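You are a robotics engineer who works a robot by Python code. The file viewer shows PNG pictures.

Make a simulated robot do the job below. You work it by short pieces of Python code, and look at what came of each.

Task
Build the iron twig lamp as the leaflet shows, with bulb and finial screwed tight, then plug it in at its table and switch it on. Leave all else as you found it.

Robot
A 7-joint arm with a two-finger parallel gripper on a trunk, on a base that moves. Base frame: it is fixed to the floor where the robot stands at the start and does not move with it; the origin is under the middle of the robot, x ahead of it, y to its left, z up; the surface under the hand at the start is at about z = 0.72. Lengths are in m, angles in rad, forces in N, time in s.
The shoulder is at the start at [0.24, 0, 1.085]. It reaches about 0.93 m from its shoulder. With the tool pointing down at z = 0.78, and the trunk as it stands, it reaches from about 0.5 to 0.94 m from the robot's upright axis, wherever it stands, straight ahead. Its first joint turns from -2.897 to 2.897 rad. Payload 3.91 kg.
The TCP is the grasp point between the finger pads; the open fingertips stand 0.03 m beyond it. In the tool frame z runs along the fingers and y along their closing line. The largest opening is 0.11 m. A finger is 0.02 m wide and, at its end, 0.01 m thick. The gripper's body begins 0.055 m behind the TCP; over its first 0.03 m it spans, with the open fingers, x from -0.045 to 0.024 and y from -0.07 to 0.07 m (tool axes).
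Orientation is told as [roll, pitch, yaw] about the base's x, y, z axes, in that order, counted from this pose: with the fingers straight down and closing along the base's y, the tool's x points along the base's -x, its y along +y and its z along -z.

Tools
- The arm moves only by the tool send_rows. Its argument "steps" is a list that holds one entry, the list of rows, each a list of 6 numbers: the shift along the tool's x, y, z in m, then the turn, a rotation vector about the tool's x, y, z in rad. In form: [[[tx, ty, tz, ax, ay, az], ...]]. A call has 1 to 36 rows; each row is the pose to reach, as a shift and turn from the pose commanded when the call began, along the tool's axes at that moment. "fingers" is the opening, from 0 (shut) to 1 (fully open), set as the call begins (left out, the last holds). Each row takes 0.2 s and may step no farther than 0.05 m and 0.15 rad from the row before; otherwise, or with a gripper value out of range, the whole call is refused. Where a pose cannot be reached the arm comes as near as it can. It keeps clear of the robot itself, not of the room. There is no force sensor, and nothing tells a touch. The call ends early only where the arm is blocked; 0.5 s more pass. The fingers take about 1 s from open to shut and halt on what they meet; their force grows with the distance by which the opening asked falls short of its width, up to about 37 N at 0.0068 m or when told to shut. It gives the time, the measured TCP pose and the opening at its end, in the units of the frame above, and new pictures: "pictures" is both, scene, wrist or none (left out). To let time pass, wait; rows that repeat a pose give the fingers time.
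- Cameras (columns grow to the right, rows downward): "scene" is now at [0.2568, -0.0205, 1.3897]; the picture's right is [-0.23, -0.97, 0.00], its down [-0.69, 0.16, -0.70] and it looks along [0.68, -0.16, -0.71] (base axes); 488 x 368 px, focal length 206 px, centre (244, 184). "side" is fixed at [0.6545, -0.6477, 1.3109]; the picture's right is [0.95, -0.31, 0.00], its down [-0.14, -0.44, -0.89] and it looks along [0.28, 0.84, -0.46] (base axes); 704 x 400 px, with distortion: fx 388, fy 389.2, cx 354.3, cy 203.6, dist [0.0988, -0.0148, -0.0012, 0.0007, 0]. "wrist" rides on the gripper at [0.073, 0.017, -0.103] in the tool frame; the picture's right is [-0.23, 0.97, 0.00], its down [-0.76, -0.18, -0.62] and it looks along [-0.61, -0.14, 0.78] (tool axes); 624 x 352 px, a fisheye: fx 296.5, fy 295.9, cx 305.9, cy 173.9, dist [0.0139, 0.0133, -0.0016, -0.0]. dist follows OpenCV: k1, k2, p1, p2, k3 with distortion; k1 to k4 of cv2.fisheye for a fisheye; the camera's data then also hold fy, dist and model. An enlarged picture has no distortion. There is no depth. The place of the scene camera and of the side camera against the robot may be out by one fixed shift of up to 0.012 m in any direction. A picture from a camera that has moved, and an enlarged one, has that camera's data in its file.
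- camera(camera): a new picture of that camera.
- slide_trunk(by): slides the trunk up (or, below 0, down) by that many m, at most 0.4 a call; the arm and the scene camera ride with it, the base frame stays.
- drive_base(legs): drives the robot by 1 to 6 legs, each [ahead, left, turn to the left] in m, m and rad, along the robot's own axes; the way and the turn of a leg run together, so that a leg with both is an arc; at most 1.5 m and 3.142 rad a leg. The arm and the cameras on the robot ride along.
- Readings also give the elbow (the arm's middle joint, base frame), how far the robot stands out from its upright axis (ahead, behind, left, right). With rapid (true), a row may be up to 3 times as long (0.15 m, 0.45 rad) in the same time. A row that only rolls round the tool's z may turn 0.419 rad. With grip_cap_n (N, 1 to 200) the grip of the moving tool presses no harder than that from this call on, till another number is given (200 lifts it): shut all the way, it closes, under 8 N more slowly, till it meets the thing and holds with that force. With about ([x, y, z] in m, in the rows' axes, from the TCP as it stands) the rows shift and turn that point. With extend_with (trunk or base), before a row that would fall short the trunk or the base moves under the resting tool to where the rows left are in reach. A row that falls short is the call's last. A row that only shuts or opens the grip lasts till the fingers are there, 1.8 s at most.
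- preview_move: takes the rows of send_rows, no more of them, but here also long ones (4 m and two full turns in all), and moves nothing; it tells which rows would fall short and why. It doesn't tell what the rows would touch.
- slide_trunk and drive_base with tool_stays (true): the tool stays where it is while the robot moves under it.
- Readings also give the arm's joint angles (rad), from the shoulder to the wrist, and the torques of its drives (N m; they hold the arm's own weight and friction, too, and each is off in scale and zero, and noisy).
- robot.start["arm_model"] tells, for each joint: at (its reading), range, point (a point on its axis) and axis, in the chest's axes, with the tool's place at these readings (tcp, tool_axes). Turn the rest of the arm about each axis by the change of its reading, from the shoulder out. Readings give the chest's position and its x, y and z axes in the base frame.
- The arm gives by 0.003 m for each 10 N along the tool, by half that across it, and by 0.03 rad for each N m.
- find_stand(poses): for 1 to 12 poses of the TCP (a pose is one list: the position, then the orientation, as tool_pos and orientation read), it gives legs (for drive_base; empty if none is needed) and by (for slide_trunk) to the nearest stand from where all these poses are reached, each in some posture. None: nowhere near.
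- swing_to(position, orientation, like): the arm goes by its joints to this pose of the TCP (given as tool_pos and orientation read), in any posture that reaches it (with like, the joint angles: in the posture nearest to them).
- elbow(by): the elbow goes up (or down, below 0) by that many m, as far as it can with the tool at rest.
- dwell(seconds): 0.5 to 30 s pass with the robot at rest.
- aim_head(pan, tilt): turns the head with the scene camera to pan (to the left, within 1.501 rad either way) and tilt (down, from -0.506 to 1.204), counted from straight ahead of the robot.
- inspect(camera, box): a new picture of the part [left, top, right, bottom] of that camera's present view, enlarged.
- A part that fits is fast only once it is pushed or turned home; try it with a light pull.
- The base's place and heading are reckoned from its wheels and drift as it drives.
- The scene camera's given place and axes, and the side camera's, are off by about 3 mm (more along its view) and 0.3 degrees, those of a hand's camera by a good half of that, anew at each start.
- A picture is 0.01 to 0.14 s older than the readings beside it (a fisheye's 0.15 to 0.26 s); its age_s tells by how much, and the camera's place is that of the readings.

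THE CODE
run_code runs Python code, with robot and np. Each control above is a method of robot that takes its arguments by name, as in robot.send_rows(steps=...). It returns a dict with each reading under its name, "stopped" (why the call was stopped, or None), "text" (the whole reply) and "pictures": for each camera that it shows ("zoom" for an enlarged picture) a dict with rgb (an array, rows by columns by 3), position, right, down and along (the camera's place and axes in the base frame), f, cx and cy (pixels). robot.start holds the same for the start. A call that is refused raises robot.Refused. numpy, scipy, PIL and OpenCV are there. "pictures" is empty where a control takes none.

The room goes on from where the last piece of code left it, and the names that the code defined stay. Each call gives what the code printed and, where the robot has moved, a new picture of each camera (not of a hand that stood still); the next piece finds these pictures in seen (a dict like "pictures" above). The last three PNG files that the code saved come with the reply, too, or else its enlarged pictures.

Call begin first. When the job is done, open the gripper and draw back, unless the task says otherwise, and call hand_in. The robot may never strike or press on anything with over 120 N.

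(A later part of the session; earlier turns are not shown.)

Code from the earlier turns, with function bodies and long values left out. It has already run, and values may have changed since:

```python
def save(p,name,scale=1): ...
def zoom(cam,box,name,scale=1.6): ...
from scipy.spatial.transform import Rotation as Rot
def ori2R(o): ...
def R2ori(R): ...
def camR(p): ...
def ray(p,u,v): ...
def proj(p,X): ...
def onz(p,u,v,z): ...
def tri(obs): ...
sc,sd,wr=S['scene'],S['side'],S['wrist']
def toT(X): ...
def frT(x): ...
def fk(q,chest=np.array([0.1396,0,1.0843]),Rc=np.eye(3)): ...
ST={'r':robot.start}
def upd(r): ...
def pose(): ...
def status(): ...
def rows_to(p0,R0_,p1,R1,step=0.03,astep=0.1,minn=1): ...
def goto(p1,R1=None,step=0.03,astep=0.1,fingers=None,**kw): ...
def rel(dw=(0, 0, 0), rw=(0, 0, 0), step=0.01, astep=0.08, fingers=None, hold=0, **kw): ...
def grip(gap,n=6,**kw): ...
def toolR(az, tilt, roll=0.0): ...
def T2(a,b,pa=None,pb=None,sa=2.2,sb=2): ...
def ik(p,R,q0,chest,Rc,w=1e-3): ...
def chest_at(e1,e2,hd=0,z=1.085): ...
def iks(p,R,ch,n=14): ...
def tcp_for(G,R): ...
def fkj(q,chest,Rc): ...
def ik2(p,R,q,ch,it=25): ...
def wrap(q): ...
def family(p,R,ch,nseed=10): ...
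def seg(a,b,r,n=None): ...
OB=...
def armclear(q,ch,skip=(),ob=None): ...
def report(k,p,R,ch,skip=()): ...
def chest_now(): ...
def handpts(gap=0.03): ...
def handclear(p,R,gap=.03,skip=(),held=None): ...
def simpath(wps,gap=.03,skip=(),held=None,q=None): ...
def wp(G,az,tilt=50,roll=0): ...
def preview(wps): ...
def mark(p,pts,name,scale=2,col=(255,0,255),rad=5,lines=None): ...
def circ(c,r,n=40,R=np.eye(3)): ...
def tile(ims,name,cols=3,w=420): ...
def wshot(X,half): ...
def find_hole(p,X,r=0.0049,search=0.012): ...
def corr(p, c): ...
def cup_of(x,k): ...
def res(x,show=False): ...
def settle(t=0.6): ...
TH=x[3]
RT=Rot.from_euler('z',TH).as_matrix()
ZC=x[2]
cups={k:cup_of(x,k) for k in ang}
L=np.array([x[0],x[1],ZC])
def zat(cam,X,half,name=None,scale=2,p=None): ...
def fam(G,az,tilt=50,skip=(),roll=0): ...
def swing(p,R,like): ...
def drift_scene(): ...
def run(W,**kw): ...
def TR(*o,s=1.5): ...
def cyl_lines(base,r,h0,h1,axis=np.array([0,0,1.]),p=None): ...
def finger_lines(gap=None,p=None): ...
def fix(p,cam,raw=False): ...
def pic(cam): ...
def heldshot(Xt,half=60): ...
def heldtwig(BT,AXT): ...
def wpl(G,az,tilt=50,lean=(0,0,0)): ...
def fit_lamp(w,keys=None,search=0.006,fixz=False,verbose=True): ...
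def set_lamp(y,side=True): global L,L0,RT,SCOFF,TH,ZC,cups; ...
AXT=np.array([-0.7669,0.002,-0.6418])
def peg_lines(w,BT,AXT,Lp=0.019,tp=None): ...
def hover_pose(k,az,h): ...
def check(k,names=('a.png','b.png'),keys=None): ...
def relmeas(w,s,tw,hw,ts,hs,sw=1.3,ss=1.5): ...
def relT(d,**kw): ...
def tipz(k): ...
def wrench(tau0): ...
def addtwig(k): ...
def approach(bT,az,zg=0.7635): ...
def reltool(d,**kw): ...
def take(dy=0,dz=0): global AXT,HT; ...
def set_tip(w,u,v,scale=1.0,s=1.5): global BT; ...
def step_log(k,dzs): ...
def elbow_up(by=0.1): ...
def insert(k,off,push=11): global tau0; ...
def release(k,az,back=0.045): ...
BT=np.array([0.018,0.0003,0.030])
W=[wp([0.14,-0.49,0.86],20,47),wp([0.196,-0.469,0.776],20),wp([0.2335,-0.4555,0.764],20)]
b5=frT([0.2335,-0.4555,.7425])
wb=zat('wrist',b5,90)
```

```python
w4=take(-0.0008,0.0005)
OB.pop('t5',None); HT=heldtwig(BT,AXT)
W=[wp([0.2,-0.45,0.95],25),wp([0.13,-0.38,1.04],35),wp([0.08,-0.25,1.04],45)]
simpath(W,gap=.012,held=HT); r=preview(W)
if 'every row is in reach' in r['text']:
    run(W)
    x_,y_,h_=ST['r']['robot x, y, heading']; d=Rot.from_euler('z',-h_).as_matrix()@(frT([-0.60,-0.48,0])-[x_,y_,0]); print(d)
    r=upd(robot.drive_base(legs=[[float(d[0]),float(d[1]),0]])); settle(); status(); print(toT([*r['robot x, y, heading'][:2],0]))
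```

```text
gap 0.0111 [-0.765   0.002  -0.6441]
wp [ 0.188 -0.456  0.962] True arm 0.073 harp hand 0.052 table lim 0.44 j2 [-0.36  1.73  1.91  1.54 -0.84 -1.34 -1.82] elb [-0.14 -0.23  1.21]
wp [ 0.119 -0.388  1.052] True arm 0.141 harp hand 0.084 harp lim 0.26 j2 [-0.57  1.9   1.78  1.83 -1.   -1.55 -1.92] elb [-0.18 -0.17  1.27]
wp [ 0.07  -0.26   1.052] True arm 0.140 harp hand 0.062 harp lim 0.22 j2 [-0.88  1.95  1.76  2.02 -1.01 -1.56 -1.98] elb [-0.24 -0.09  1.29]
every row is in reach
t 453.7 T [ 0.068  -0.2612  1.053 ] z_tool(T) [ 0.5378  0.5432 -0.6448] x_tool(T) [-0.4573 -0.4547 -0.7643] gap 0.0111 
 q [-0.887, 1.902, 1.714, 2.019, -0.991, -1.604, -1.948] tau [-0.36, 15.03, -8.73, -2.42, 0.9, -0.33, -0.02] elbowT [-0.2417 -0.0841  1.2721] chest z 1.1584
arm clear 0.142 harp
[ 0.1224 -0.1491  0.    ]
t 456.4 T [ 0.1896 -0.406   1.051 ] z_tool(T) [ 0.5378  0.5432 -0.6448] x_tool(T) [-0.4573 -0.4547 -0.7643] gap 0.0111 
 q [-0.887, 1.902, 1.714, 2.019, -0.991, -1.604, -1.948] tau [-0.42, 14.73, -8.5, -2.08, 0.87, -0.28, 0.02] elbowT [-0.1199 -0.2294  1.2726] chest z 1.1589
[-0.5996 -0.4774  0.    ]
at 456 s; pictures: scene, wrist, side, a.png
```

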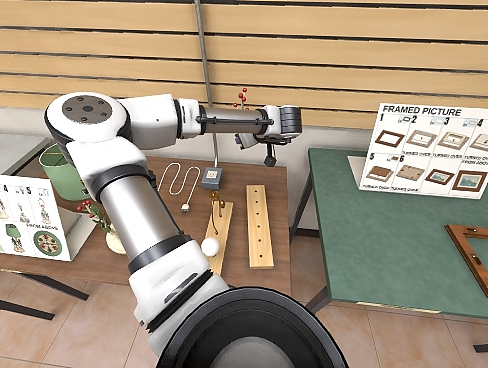

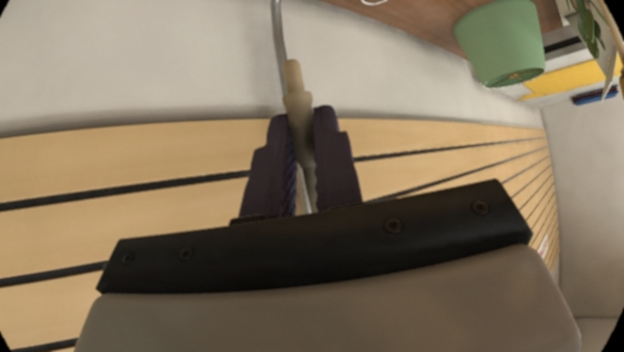

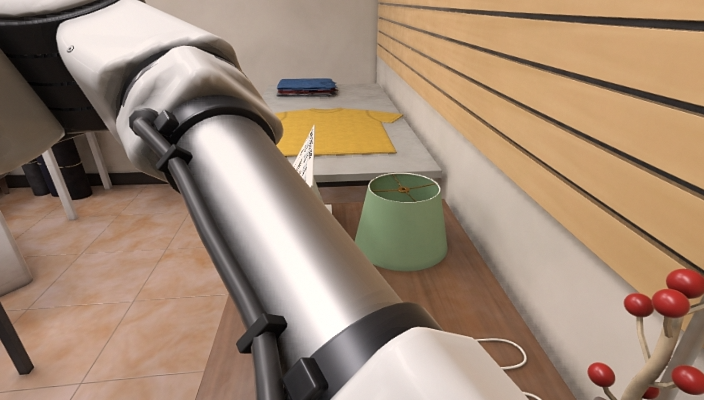

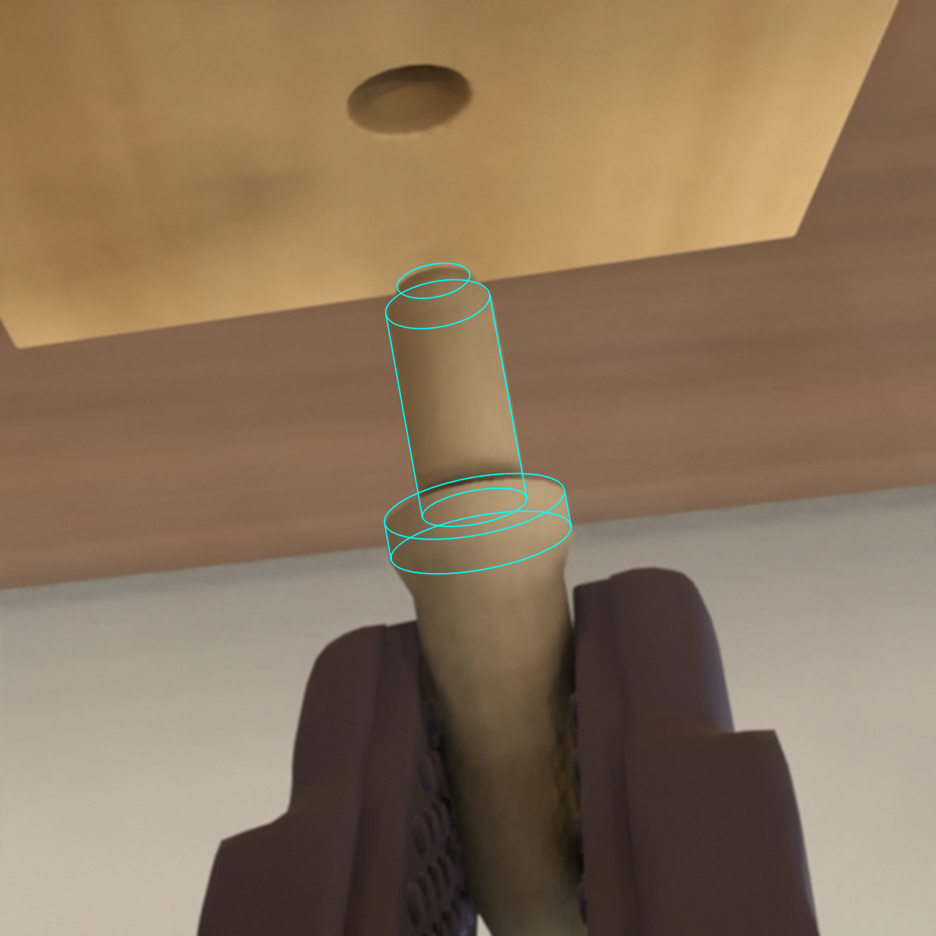

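```python
set_tip(w4,434,283,0.995); HT=heldtwig(BT,AXT)
W=[wp([0.16,-0.2,1.02],75),wp([0.14,-0.09,0.94],110),wp([0.115,-0.04,0.85],125),wp([0.095,-0.02,0.82],132),hover_pose('B',134,0.007)]
simpath(W,gap=.012,held=HT); r=preview(W)
```

```text
BT [0.0184 0.0002 0.0304]
wp [ 0.156 -0.213  1.032] True arm 0.131 harp hand 0.086 harp lim 0.26 j2 [-1.11  1.87  1.79  1.86 -1.02 -1.68 -2.05] elb [-0.18 -0.18  1.26]
wp [ 0.145 -0.103  0.952] True arm 0.119 harp hand 0.063 harp lim 0.20 j6 [-1.    1.68  1.92  1.35 -1.07 -1.81 -2.23] elb [-0.14 -0.19  1.19]
wp [ 0.123 -0.051  0.862] True arm 0.085 LBR hand 0.036 LBR lim 0.20 j6 [-0.94  1.5   1.98  1.01 -1.06 -1.77 -2.29] elb [-0.12 -0.2   1.12]
wp [ 0.104 -0.03   0.832] True arm 0.065 LBR hand 0.023 LBR lim 0.24 j6 [-0.91  1.44  1.98  0.85 -1.08 -1.75 -2.3 ] elb [-0.12 -0.21  1.1 ]
wp [ 0.072 -0.008  0.826] True arm 0.031 LBR hand 0.001 LBR lim 0.26 j6 [-1.    1.44  1.99  0.92 -1.07 -1.75 -2.32] elb [-0.15 -0.19  1.1 ]
every row is in reach
at 456 s; pictures: scene, wrist, side
```

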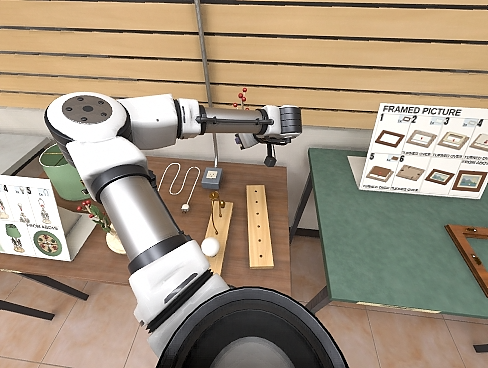

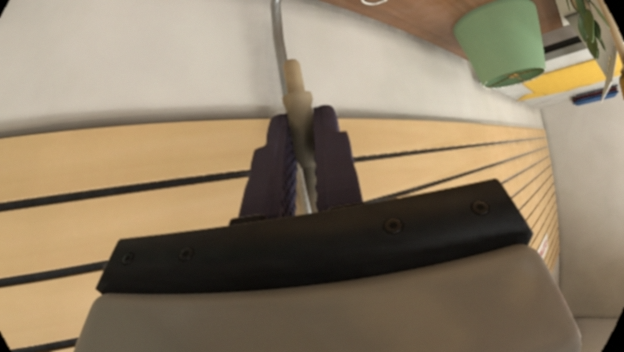

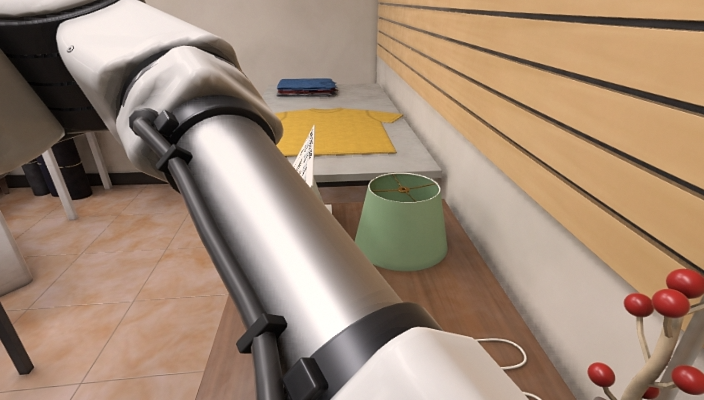

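```python
W=[wp([0.16,-0.2,1.02],75),wp([0.13,-0.09,0.94],112),wp([0.105,-0.035,0.85],130),wp([0.09,-0.012,0.82],138),hover_pose('B',144,0.007)]
simpath(W,gap=.012,held=HT); r=preview(W)
if 'every row is in reach' in r['text']:
    run(W[:2]); elbow_up(0.02); run(W[2:3],step=0.02)
    w5=zat('wrist',L,110); mark(w5,list(cups.values()),'a.png',1.5,lines=peg_lines(w5,BT,AXT)+[circ(cups['B'],.0087)])
```

```text
wp [ 0.156 -0.213  1.032] True arm 0.131 harp hand 0.086 harp lim 0.26 j2 [-1.11  1.87  1.79  1.86 -1.02 -1.68 -2.05] elb [-0.18 -0.18  1.26]
wp [ 0.135 -0.103  0.952] True arm 0.118 harp hand 0.062 harp lim 0.17 j6 [-1.02  1.68  1.91  1.37 -1.09 -1.83 -2.26] elb [-0.15 -0.18  1.19]
wp [ 0.114 -0.046  0.862] True arm 0.078 LBR hand 0.028 LBR lim 0.18 j6 [-0.93  1.49  1.97  0.95 -1.09 -1.8  -2.31] elb [-0.12 -0.2   1.12]
wp [ 0.1   -0.021  0.832] True arm 0.064 LBR hand 0.024 LBR lim 0.22 j6 [-0.86  1.41  1.97  0.69 -1.11 -1.77 -2.28] elb [-0.11 -0.22  1.09]
wp [ 0.073 -0.006  0.826] True arm 0.041 LBR hand 0.012 LBR lim 0.22 j6 [-0.9   1.4   1.96  0.66 -1.13 -1.79 -2.31] elb [-0.12 -0.22  1.08]
every row is in reach
t 460.7 T [ 0.1349 -0.1021  0.9531] z_tool(T) [-0.2873  0.7103 -0.6425] x_tool(T) [ 0.2394 -0.5963 -0.7663] gap 0.0111 
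 q [-1.026, 1.672, 1.894, 1.374, -1.072, -1.847, -2.253] tau [-0.07, 20.3, -7.93, -2.24, 0.69, -0.54, 0.04] elbowT [-0.1482 -0.1805  1.1828] chest z 1.1587
arm clear 0.132 LBR
t 461.9 T [ 0.1349 -0.102   0.9531] z_tool(T) [-0.2871  0.7104 -0.6425] x_tool(T) [ 0.24   -0.596  -0.7663] gap 0.0111 
 q [-0.993, 1.751, 2.004, 1.374, -1.183, -1.77, -2.292] tau [-0.09, 19.85, -7.31, -2.68, 0.71, -0.6, 0.02] elbowT [-0.1427 -0.1888  1.2078] chest z 1.1582
arm clear 0.131 harp
t 464.3 T [ 0.115  -0.0463  0.8591] z_tool(T) [-0.4942  0.5889 -0.6395] x_tool(T) [ 0.4123 -0.4888 -0.7688] gap 0.0111 
 q [-0.901, 1.513, 2.049, 0.929, -1.168, -1.754, -2.328] tau [-0.4, 22.53, -5.72, -2.23, 0.67, -0.7, -0.01] elbowT [-0.1195 -0.2104  1.1282] chest z 1.1633
arm clear 0.079 LBR
at 464 s; pictures: scene, wrist, side, a.png
```

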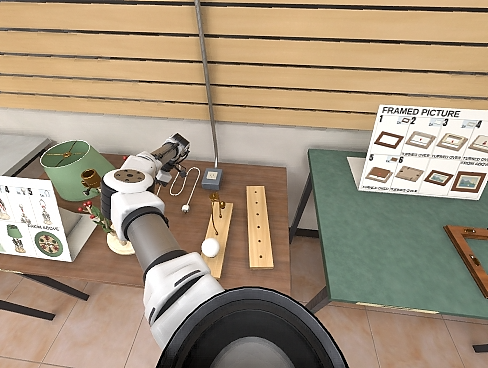

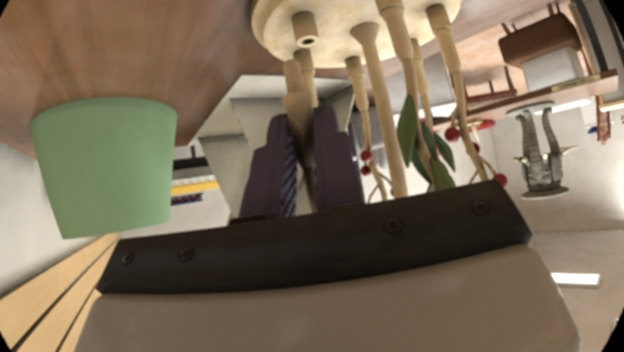

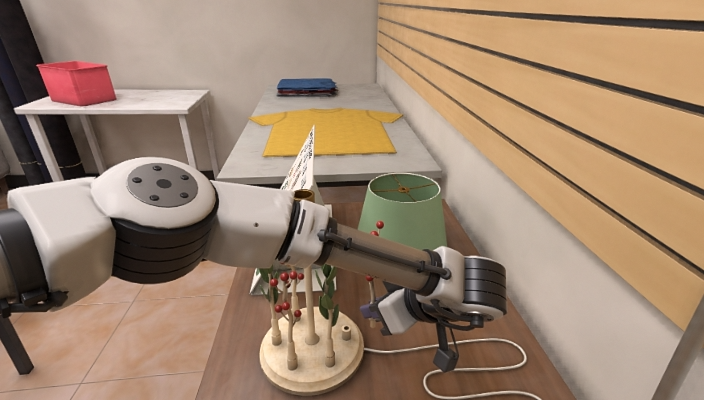

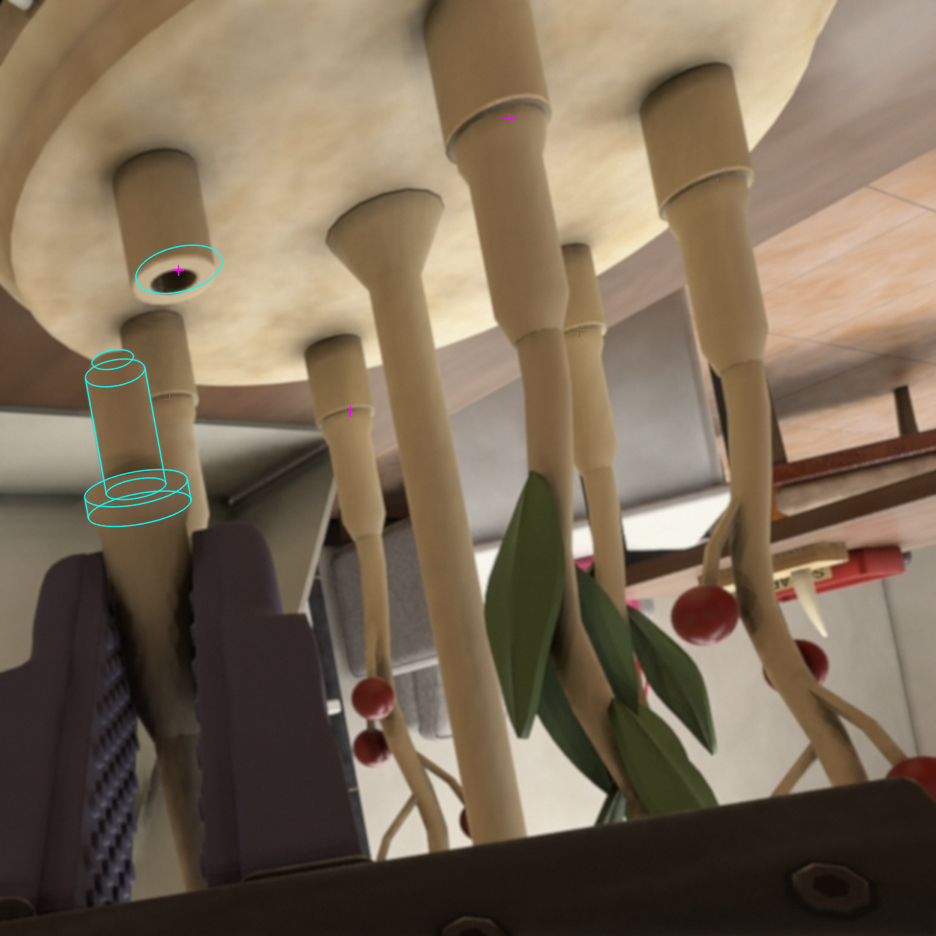

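```python
c=onz(w5,174/1.5,281/1.5,ZC); d=c-cups['B']; print(d@RT)
set_lamp(np.r_[L+d,TH])
run([wp([0.09,-0.012,0.82],138)],step=0.015); run([hover_pose('B',144,0.007)],step=0.008)
w,s=check('B')
```

```text
[-0.0012  0.0038  0.    ]
t 465.9 T [ 0.0982 -0.0227  0.8323] z_tool(T) [-0.5686  0.5127 -0.6433] x_tool(T) [ 0.4755 -0.4333 -0.7656] gap 0.0111 
 q [-0.855, 1.428, 2.037, 0.688, -1.175, -1.737, -2.288] tau [-0.46, 23.03, -4.63, -2.48, 0.69, -0.58, -0.03] elbowT [-0.1072 -0.228   1.0961] chest z 1.1633
arm clear 0.062 LBR
t 468.3 T [ 0.0741 -0.0078  0.8262] z_tool(T) [-0.6186  0.4489 -0.6448] x_tool(T) [ 0.5214 -0.3794 -0.7643] gap 0.0111 
 q [-0.876, 1.403, 2.016, 0.623, -1.183, -1.758, -2.306] tau [-0.48, 22.69, -4.05, -2.69, 0.66, -0.59, -0.03] elbowT [-0.1096 -0.2245  1.0873] chest z 1.1633
arm clear 0.041 LBR
tip-cup by readings [ 0.0007 -0.0014  0.0067] axis [-0.0016 -0.0005  1.    ]
tip-cup by wrist [0.0011 0.0007 0.0067] area 1.003836232258455
at 468 s; pictures: scene, wrist, side, a.png, b.png
```

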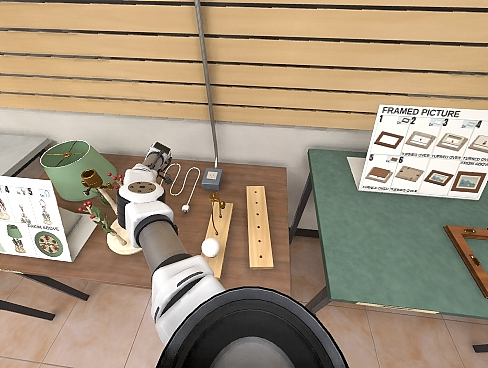

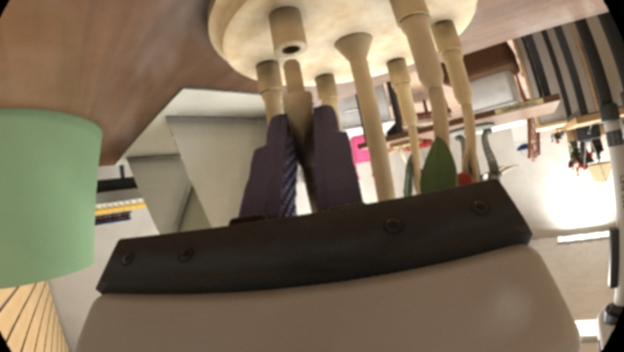

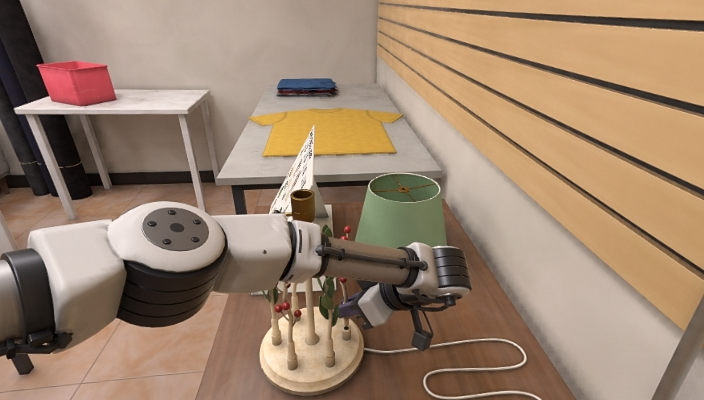

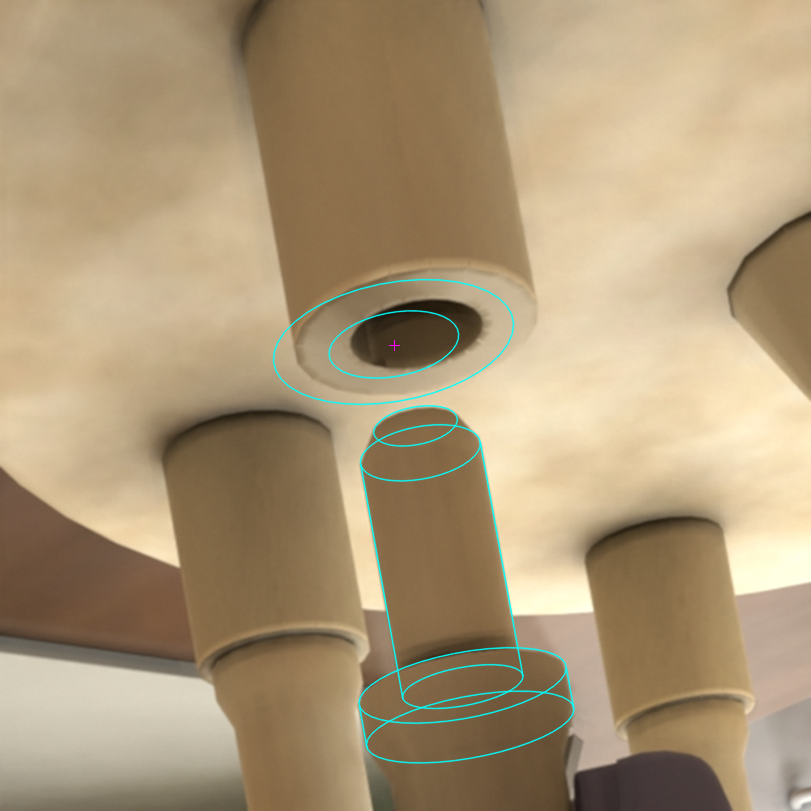

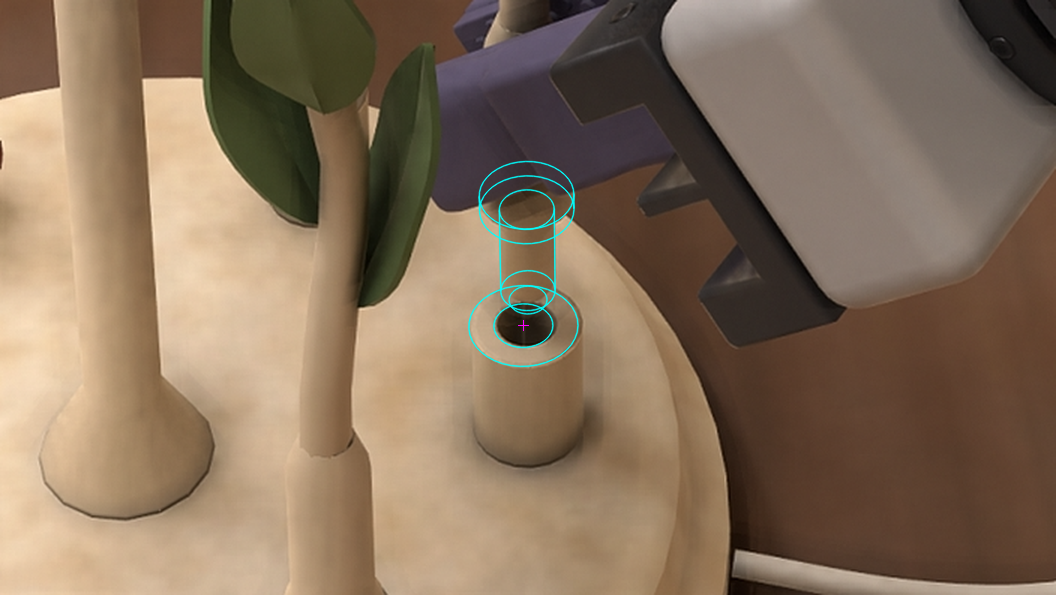

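```python
T_,H_=relmeas(w,s,(415,426),(416,334),(530,290),(525,325))
if insert('B',(T_-H_)@RT): release('B',144,0.035)
status()
```

```text
tip-hole [0.0009 0.0009 0.0065] [0.0008, 0.0008] [0.0008, 0.0008] tip in tool [ 0.0324 -0.0003  0.0423] hole T [ 0.0641 -0.0018  0.7676]
in 0.004 0.0009 [-0.4 -0.8  3.7]
t 471.4 T [ 0.0736 -0.0063  0.8203] z_tool(T) [-0.6191  0.4483 -0.6448] x_tool(T) [ 0.5218 -0.3789 -0.7643] gap 0.0111 
 q [-0.869, 1.389, 2.016, 0.606, -1.176, -1.749, -2.304] tau [-0.4, 20.95, -3.68, -2.29, 0.33, -0.22, -0.05] elbowT [-0.1102 -0.225   1.0827] chest z 1.1633
at 471 s; pictures: scene, wrist, side, a.png
```

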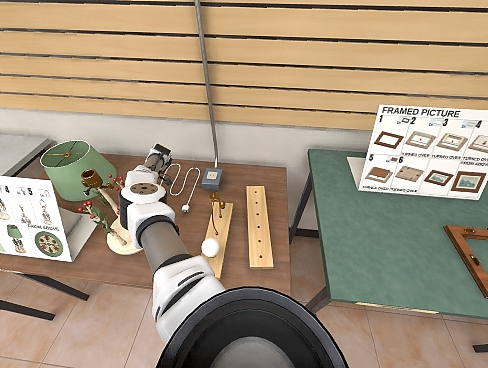

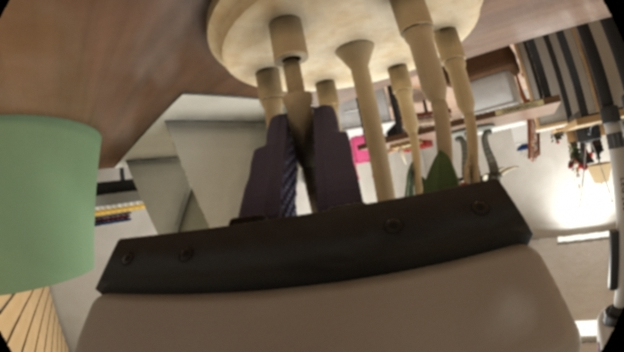

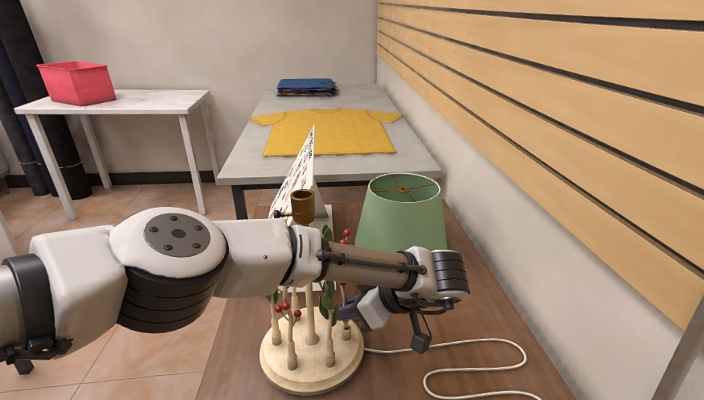

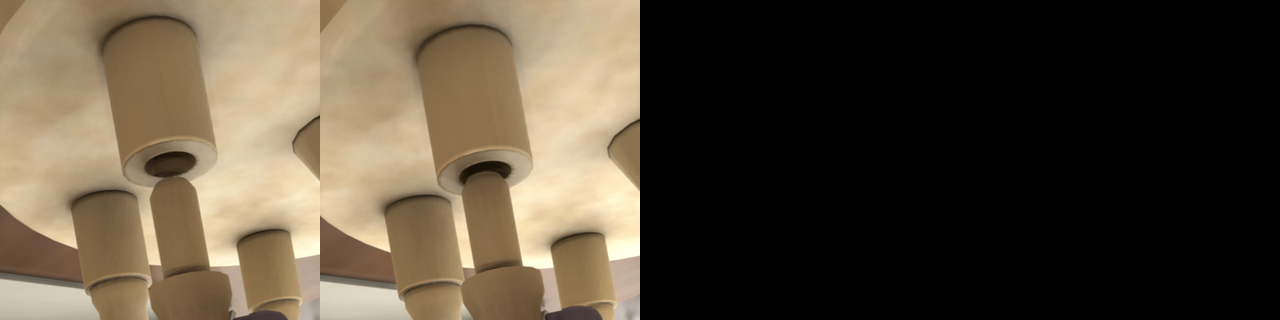

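```python
w,s=check('B')
zat('side',frT([.07,-.03,.88]),90,'c.png',1.6)
```

```text
tip-cup by readings [0.0002 0.0002 0.0008] axis [-0.0016 -0.0005  1.    ]
tip-cup by wrist [0.0003 0.0001 0.0008] area 1.1472036789730946
at 471 s; pictures: a.png, b.png, c.png
```

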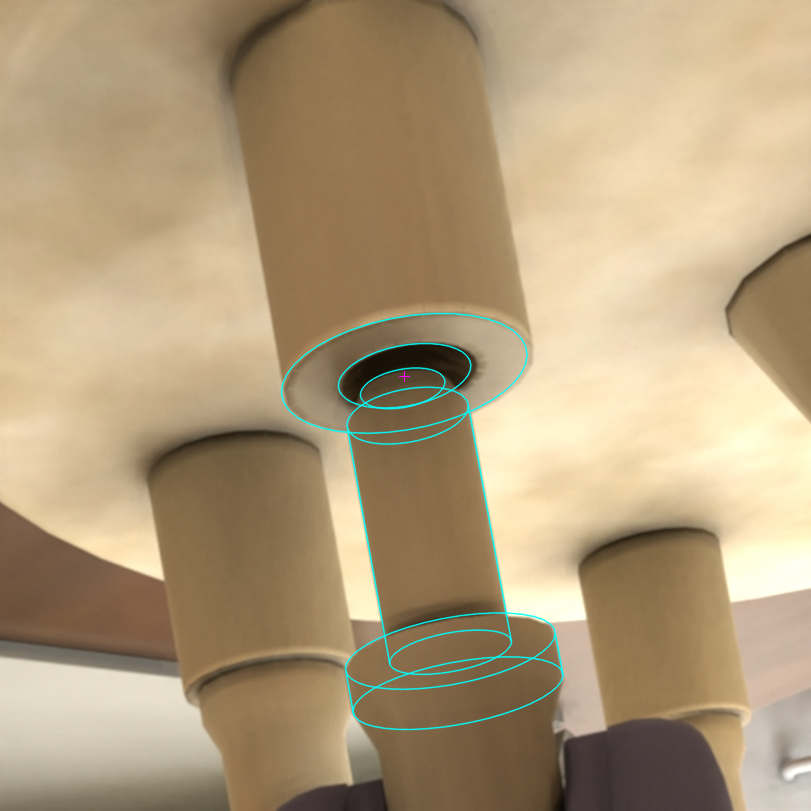

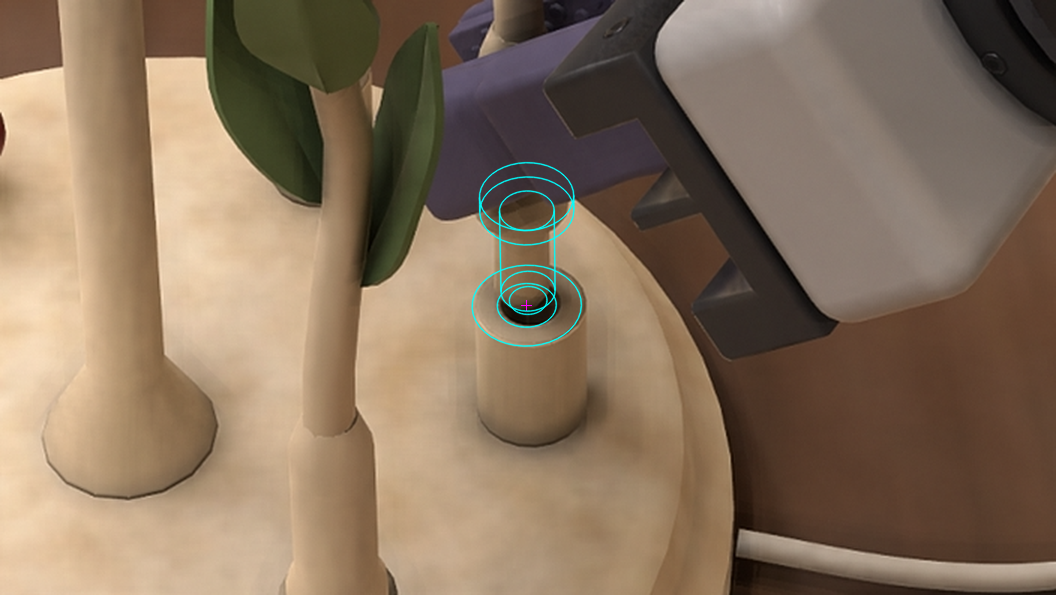

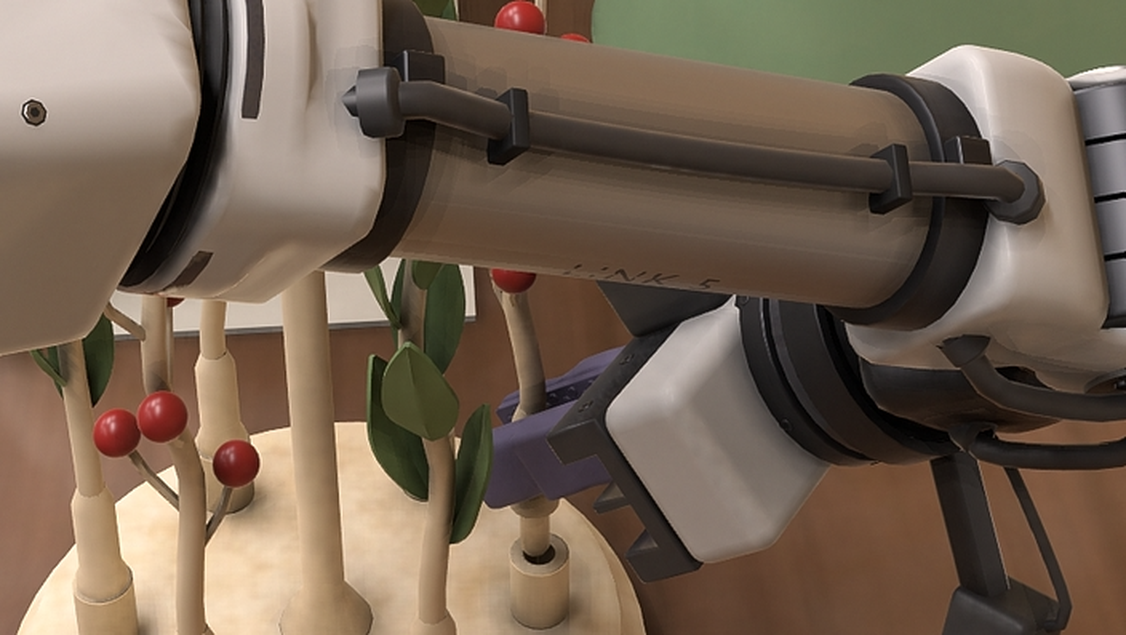

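```python
T_,H_=relmeas(w,s,(402,388),(406,377),(523,295),(529,304))
off=(T_-H_)@RT
relT([0,0,0.005],step=0.001); relT([-off[0],-off[1],0],step=0.001)
w,s=check('B')
```

```text
tip-hole [-0.0009  0.0016  0.0001] [0.0004, 0.0004] [0.0001, 0.0001] tip in tool [ 0.0323 -0.0002  0.0439] hole T [ 0.0643 -0.0003  0.7672]
tip-cup by readings [ 0.     -0.0008  0.0039] axis [-0.0012  0.      1.    ]
tip-cup by wrist [-0.0005  0.0012  0.0039] area 0.9981989152692027
at 475 s; pictures: scene, wrist, side, a.png, b.png
```

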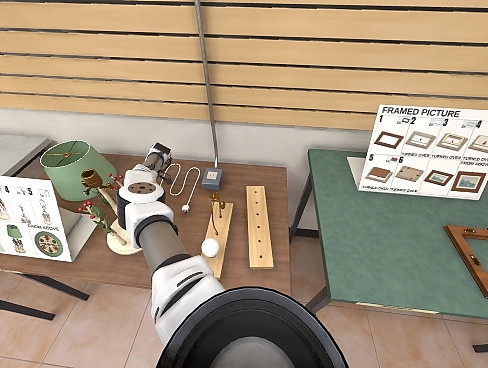

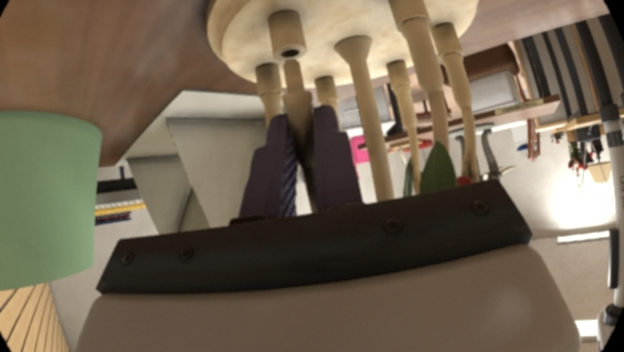

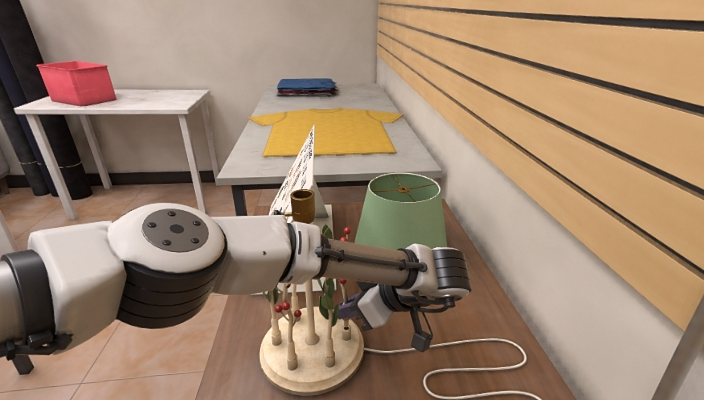

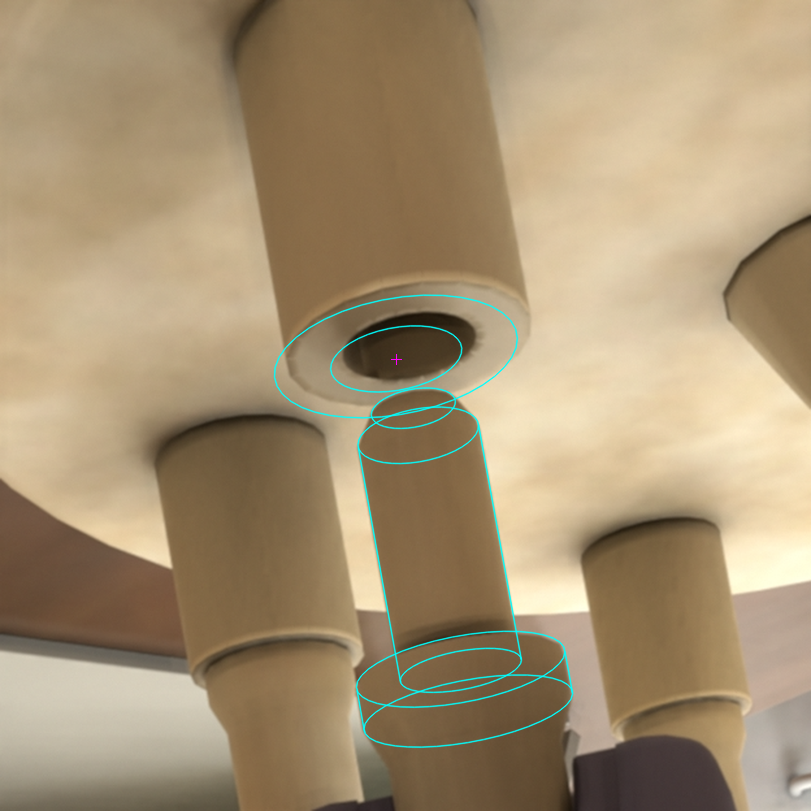

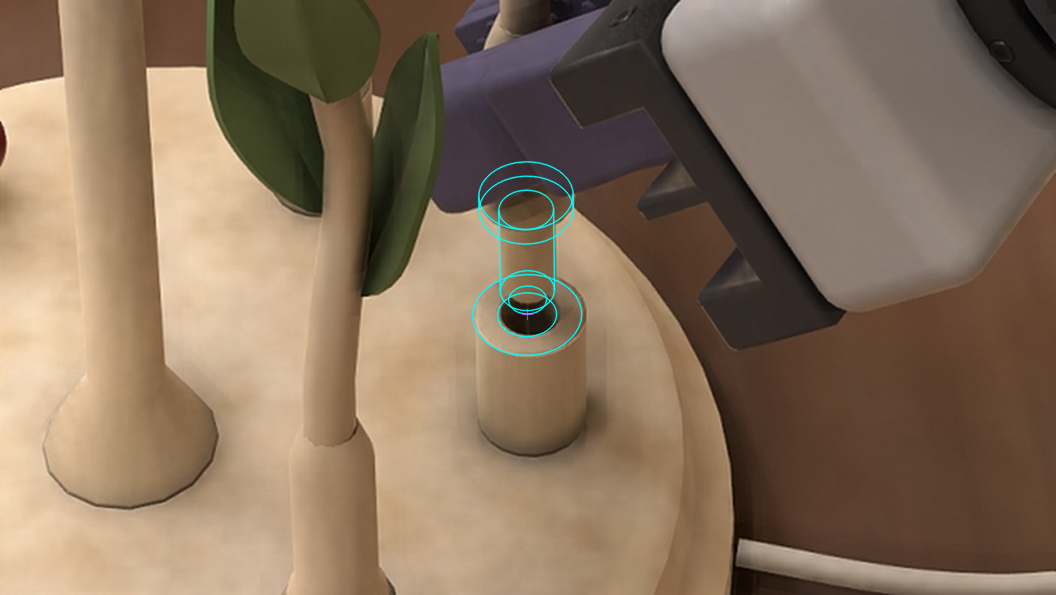

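```python
T_,H_=relmeas(w,s,(413,408),(409,346),(529,290),(529.5,314))
if insert('B',(T_-H_)@RT): release('B',144,0.035)
status()
```

```text
tip-hole [-0.      0.0008  0.0042] [0.0008, 0.0008] [0.0007, 0.0007] tip in tool [ 0.0324 -0.0003  0.0425] hole T [ 0.0642 -0.0011  0.767 ]
in 0.004 0.0023 [ 4.5  5.8 -3.8]
in 0.008 0.0083 [ 1.8  3.4 -1.3]
in 0.013 0.0142 [-1.7 -0.6  1.2]
in 0.018 0.0177 [-0.9 -0.3  0.8]
push 0.02 0.0206 [ 8.7 10.8 -7.7]
push 0.022 0.0212 [ 17.2  19.4 -13.1]
push 0.024 0.0212 [2.6 3.9 2.4]
push 0.026 0.0212 [12.1 11.8  0.4]
push 0.028 0.0212 [ 0.1  1.6 12.1]
ease -0.0015 0.0212 [17.2 21.4 -9.5]
rest 0.0212 [13.  15.  -4.4]
t 495.0 T [ 0.1007 -0.0289  0.8139] z_tool(T) [-0.62    0.4448 -0.6463] x_tool(T) [ 0.5207 -0.3829 -0.763 ] gap 0.0299 
 q [-0.696, 1.325, 1.965, 0.337, -1.157, -1.73, -2.211] tau [0.1, 22.75, -2.08, -2.68, 0.65, -0.49, 0.0] elbowT [-0.0755 -0.2787  1.0615] chest z 1.1624
at 495 s; pictures: scene, wrist, side, a.png, b.png
```

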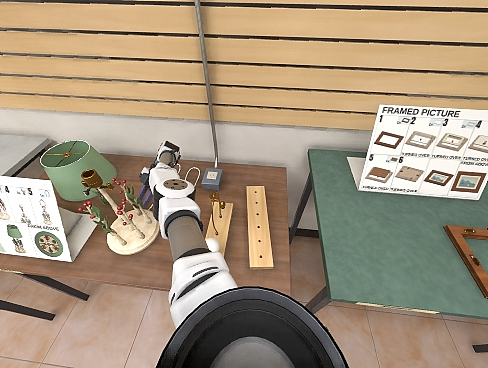

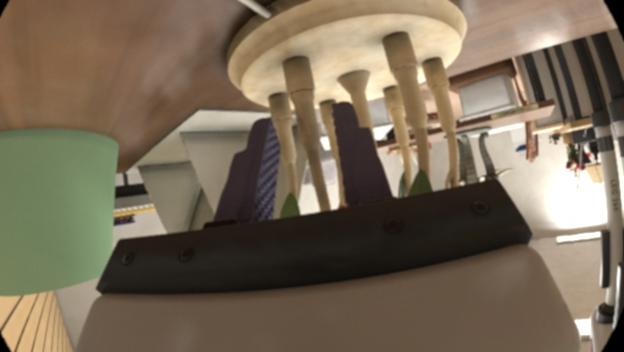

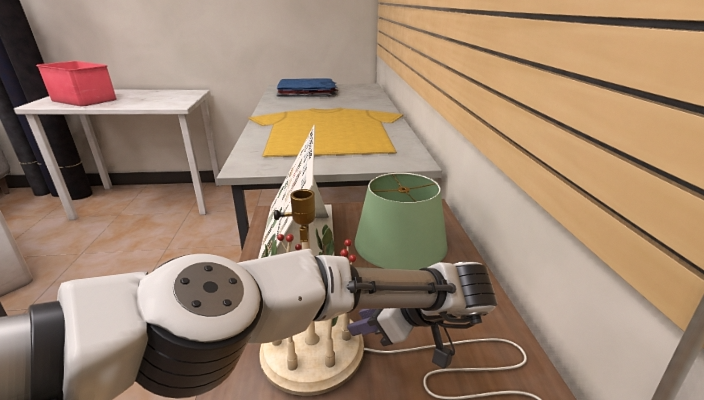

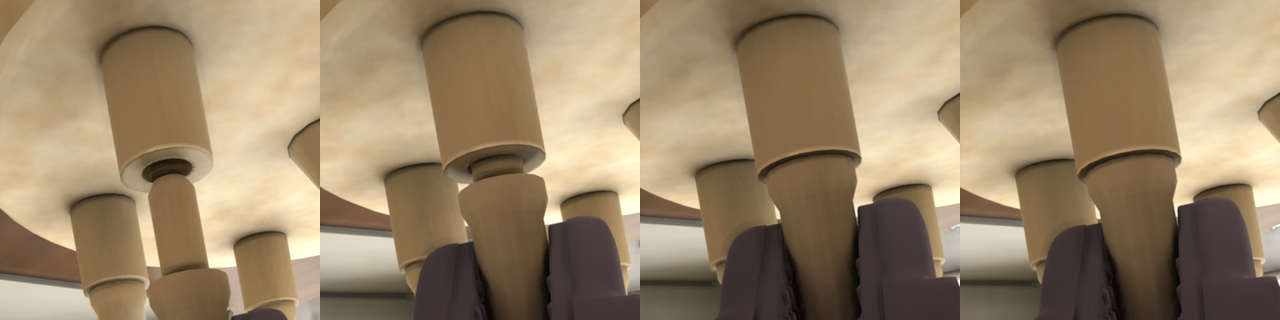

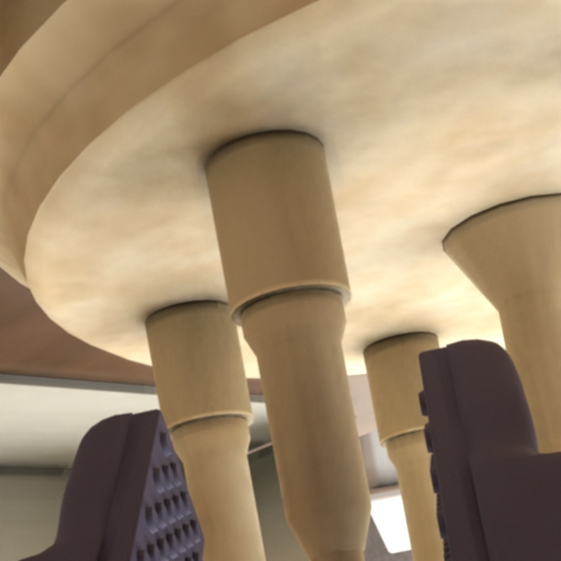

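```python
W=[wp([0.115,-0.045,0.86],130),wp([0.135,-0.10,0.96],110),wp([0.16,-0.22,1.05],70,45),wp([0.17,-0.40,1.08],20,20)]
simpath(W,gap=.03); r=preview(W)
if 'every row is in reach' in r['text']:
    run(W[:1],step=0.015); run(W[1:])
    x_,y_,h_=ST['r']['robot x, y, heading']; d=Rot.from_euler('z',-h_).as_matrix()@(frT([-0.72,-0.26,0])-[x_,y_,0]); print(d)
    print('tool after drive',toT(pose()[0])+d)
```

```text
wp [ 0.124 -0.056  0.872] True arm 0.071 LB hand 0.027 LB lim 0.21 j6 [-0.89  1.5   1.98  0.91 -1.12 -1.79 -2.3 ] elb [-0.11 -0.22  1.12]
wp [ 0.14  -0.113  0.972] True arm 0.096 LBR hand 0.037 LBR lim 0.18 j6 [-1.01  1.72  1.92  1.39 -1.11 -1.82 -2.24] elb [-0.15 -0.19  1.21]
wp [ 0.156 -0.232  1.063] True arm 0.134 harp hand 0.076 LBR lim 0.20 j6 [-1.15  1.92  1.71  1.88 -1.13 -1.62 -1.95] elb [-0.19 -0.18  1.28]
wp [ 0.164 -0.402  1.097] True arm 0.170 harp hand 0.135 harp lim 0.24 j2 [-1.09  1.86  1.44  1.89 -1.56 -1.46 -1.18] elb [-0.17 -0.19  1.27]
every row is in reach
t 497.2 T [ 0.1251 -0.0558  0.8705] z_tool(T) [-0.4942  0.5848 -0.6433] x_tool(T) [ 0.4216 -0.4858 -0.7656] gap 0.0299 
 q [-0.883, 1.539, 2.042, 0.92, -1.19, -1.773, -2.325] tau [-0.26, 21.98, -5.8, -2.67, 0.54, -0.56, 0.04] elbowT [-0.1109 -0.2187  1.1318] chest z 1.1581
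arm clear 0.091 LBR
t 503.3 T [ 0.1653 -0.403   1.0953] z_tool(T) [ 0.3192  0.1146 -0.9407] x_tool(T) [-0.8816 -0.3284 -0.3391] gap 0.0299 
 q [-1.082, 1.834, 1.435, 1.89, -1.546, -1.477, -1.183] tau [-0.42, 15.24, -9.22, -2.11, 0.33, 0.17, -0.03] elbowT [-0.1714 -0.1848  1.2617] chest z 1.1658
arm clear 0.237 harp
[-0.1194  0.2228  0.    ]
tool after drive [ 0.0459 -0.1802  1.0953]
at 503 s; pictures: scene, wrist, side
```

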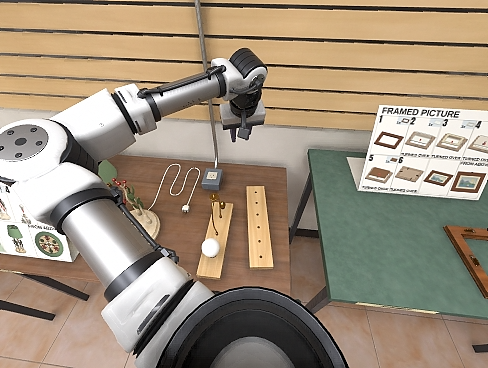

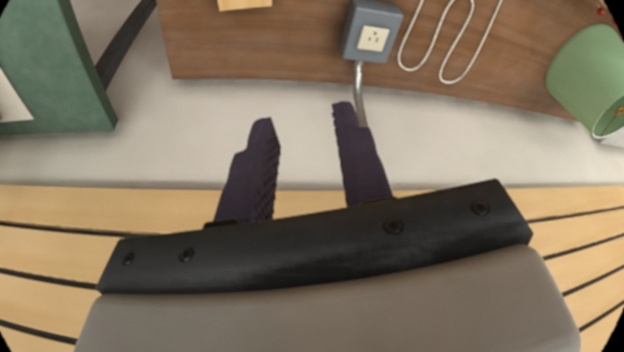

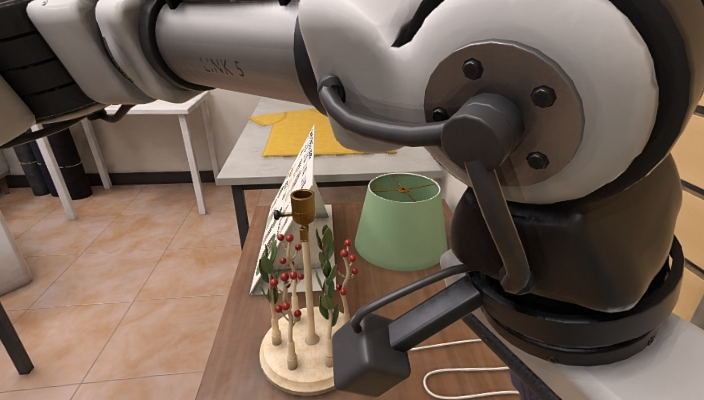

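```python
r=upd(robot.drive_base(legs=[[float(d[0]),float(d[1]),0]])); settle(); status(); print(toT([*r['robot x, y, heading'][:2],0]))
def dn(P,az,tilt=0): return frT(P),toolR(az,tilt)
grip(0.11,5)
W=[dn([-0.02,-0.08,1.16],0),dn([-0.03,0.0,1.14],0),dn([0,-0.03,1.14],80),dn([0.0,0.03,1.14],-70)]
simpath(W,gap=.11); r=preview(W)
```

```text
t 506.3 T [ 0.0426 -0.1834  1.0954] z_tool(T) [ 0.3192  0.1146 -0.9407] x_tool(T) [-0.8816 -0.3284 -0.3391] gap 0.0299 
 q [-1.082, 1.834, 1.435, 1.89, -1.546, -1.477, -1.183] tau [-0.08, 14.78, -9.14, -2.52, 0.27, 0.21, 0.03] elbowT [-0.29    0.0323  1.2651] chest z 1.1644
[-0.7209 -0.261   0.    ]
wp [-0.02 -0.08  1.16] True arm 0.169 sock hand 0.062 sock lim 0.21 j6 [-1.24  1.85  1.3   1.68 -1.89 -1.8  -0.49] elb [-0.34  0.06  1.27]
wp [-0.03  0.    1.14] True arm 0.142 sock hand 0.060 sock lim 0.21 j6 [-1.34  1.81  1.33  1.6  -1.82 -1.8  -0.3 ] elb [-0.37  0.07  1.26]
wp [ 0.   -0.03  1.14] True arm 0.141 sock hand 0.063 sock lim 0.22 j6 [-1.26  1.92  1.46  1.55 -1.92 -1.69 -1.72] elb [-0.35  0.05  1.29]
wp [-0.    0.03  1.14] True arm 0.140 sock hand 0.056 sock lim 0.15 j6 [-1.26  1.76  1.31  1.43 -1.72 -1.85  1.02] elb [-0.34  0.07  1.24]
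every row is in reach
at 509 s; pictures: scene, wrist, side
```

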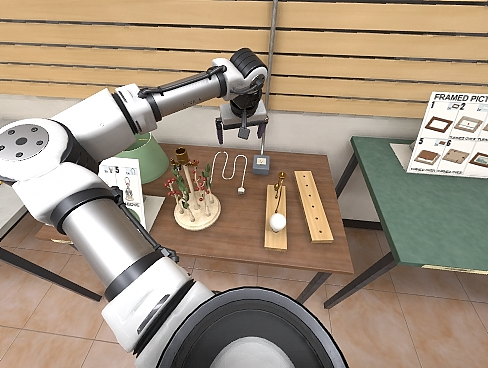

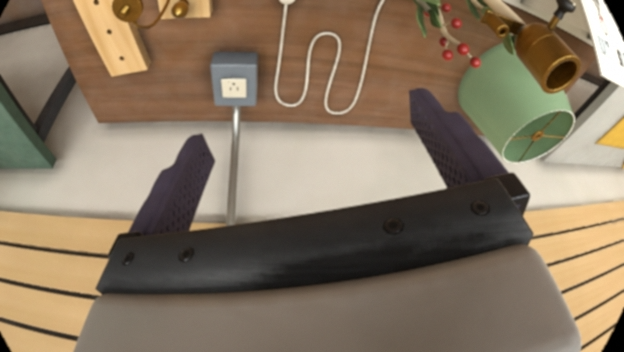

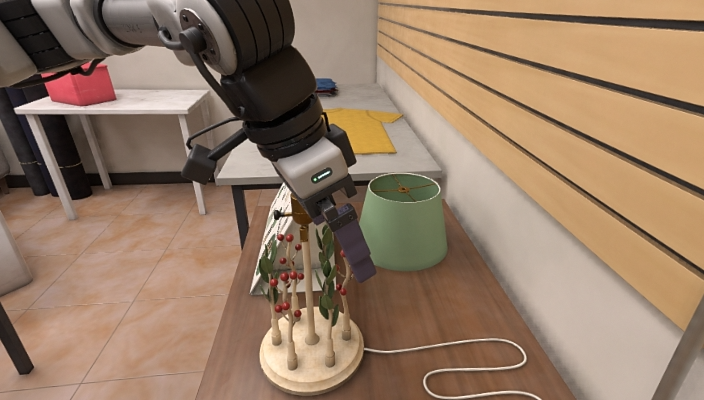

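```python
SK=frT([0,0,1.0484]); KS_=[]
run(W[:1])
for (P_,az) in (([-0.01,0,1.125],0),([0,-0.01,1.125],90),([0,0.01,1.125],-90)):
    if az==-90: run([dn([0,0,1.13],0)])
    run([dn(P_,az)]); KS_.append(zat('wrist',SK-[0,0,.02],100))
for w,n in zip(KS_,'abc'): mark(w,[SK],n+'.png',1.5,lines=[circ(SK,.0145),circ(SK,.019)])
```

```text
t 510.9 T [-0.0206 -0.0788  1.16  ] z_tool(T) [-0.001 -0.001 -1.   ] x_tool(T) [-1.     -0.0036  0.001 ] gap 0.1103 
 q [-1.243, 1.84, 1.292, 1.679, -1.878, -1.812, -0.501] tau [-0.49, 15.9, -8.82, -2.07, 0.0, 0.1, -0.05] elbowT [-0.3409  0.0592  1.2702] chest z 1.1642
arm clear 0.174 sock
t 512.6 T [-0.0103 -0.0018  1.1231] z_tool(T) [ 0.005 -0.002 -1.   ] x_tool(T) [-1.      0.0044 -0.005 ] gap 0.1103 
 q [-1.292, 1.785, 1.363, 1.559, -1.787, -1.772, -0.295] tau [-0.04, 17.38, -8.94, -1.67, 0.01, 0.01, 0.01] elbowT [-0.3538  0.0681  1.2478] chest z 1.1631
arm clear 0.123 sock
t 516.7 T [ 0.0013 -0.0077  1.1264] z_tool(T) [-0.007 -0.002 -1.   ] x_tool(T) [ 0.0008 -1.      0.002 ] gap 0.1103 
 q [-1.264, 1.881, 1.464, 1.52, -1.88, -1.693, -1.85] tau [-0.01, 16.36, -8.67, -2.36, -0.05, 0.04, 0.05] elbowT [-0.3485  0.0582  1.2785] chest z 1.1643
arm clear 0.126 sock
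t 520.9 T [-0.0001 -0.0015  1.1301] z_tool(T) [ 0.004  0.002 -1.   ] x_tool(T) [-1.     -0.0036 -0.004 ] gap 0.1103 
 q [-1.26, 1.792, 1.365, 1.517, -1.784, -1.782, -0.291] tau [-0.29, 17.57, -8.9, -1.79, -0.03, 0.05, -0.02] elbowT [-0.3436  0.0655  1.2518] chest z 1.1647
arm clear 0.129 sock
t 525.1 T [-0.0009  0.0104  1.1246] z_tool(T) [ 0.     0.004 -1.   ] x_tool(T) [0.0046 1.     0.004 ] gap 0.1103 
 q [-1.271, 1.798, 1.388, 1.499, -1.784, -1.766, 1.318] tau [-0.37, 17.41, -8.96, -1.71, -0.04, 0.03, -0.06] elbowT [-0.3492  0.0648  1.2509] chest z 1.1638
arm clear 0.123 sock
at 525 s; pictures: scene, wrist, side, a.png, b.png, c.png
```

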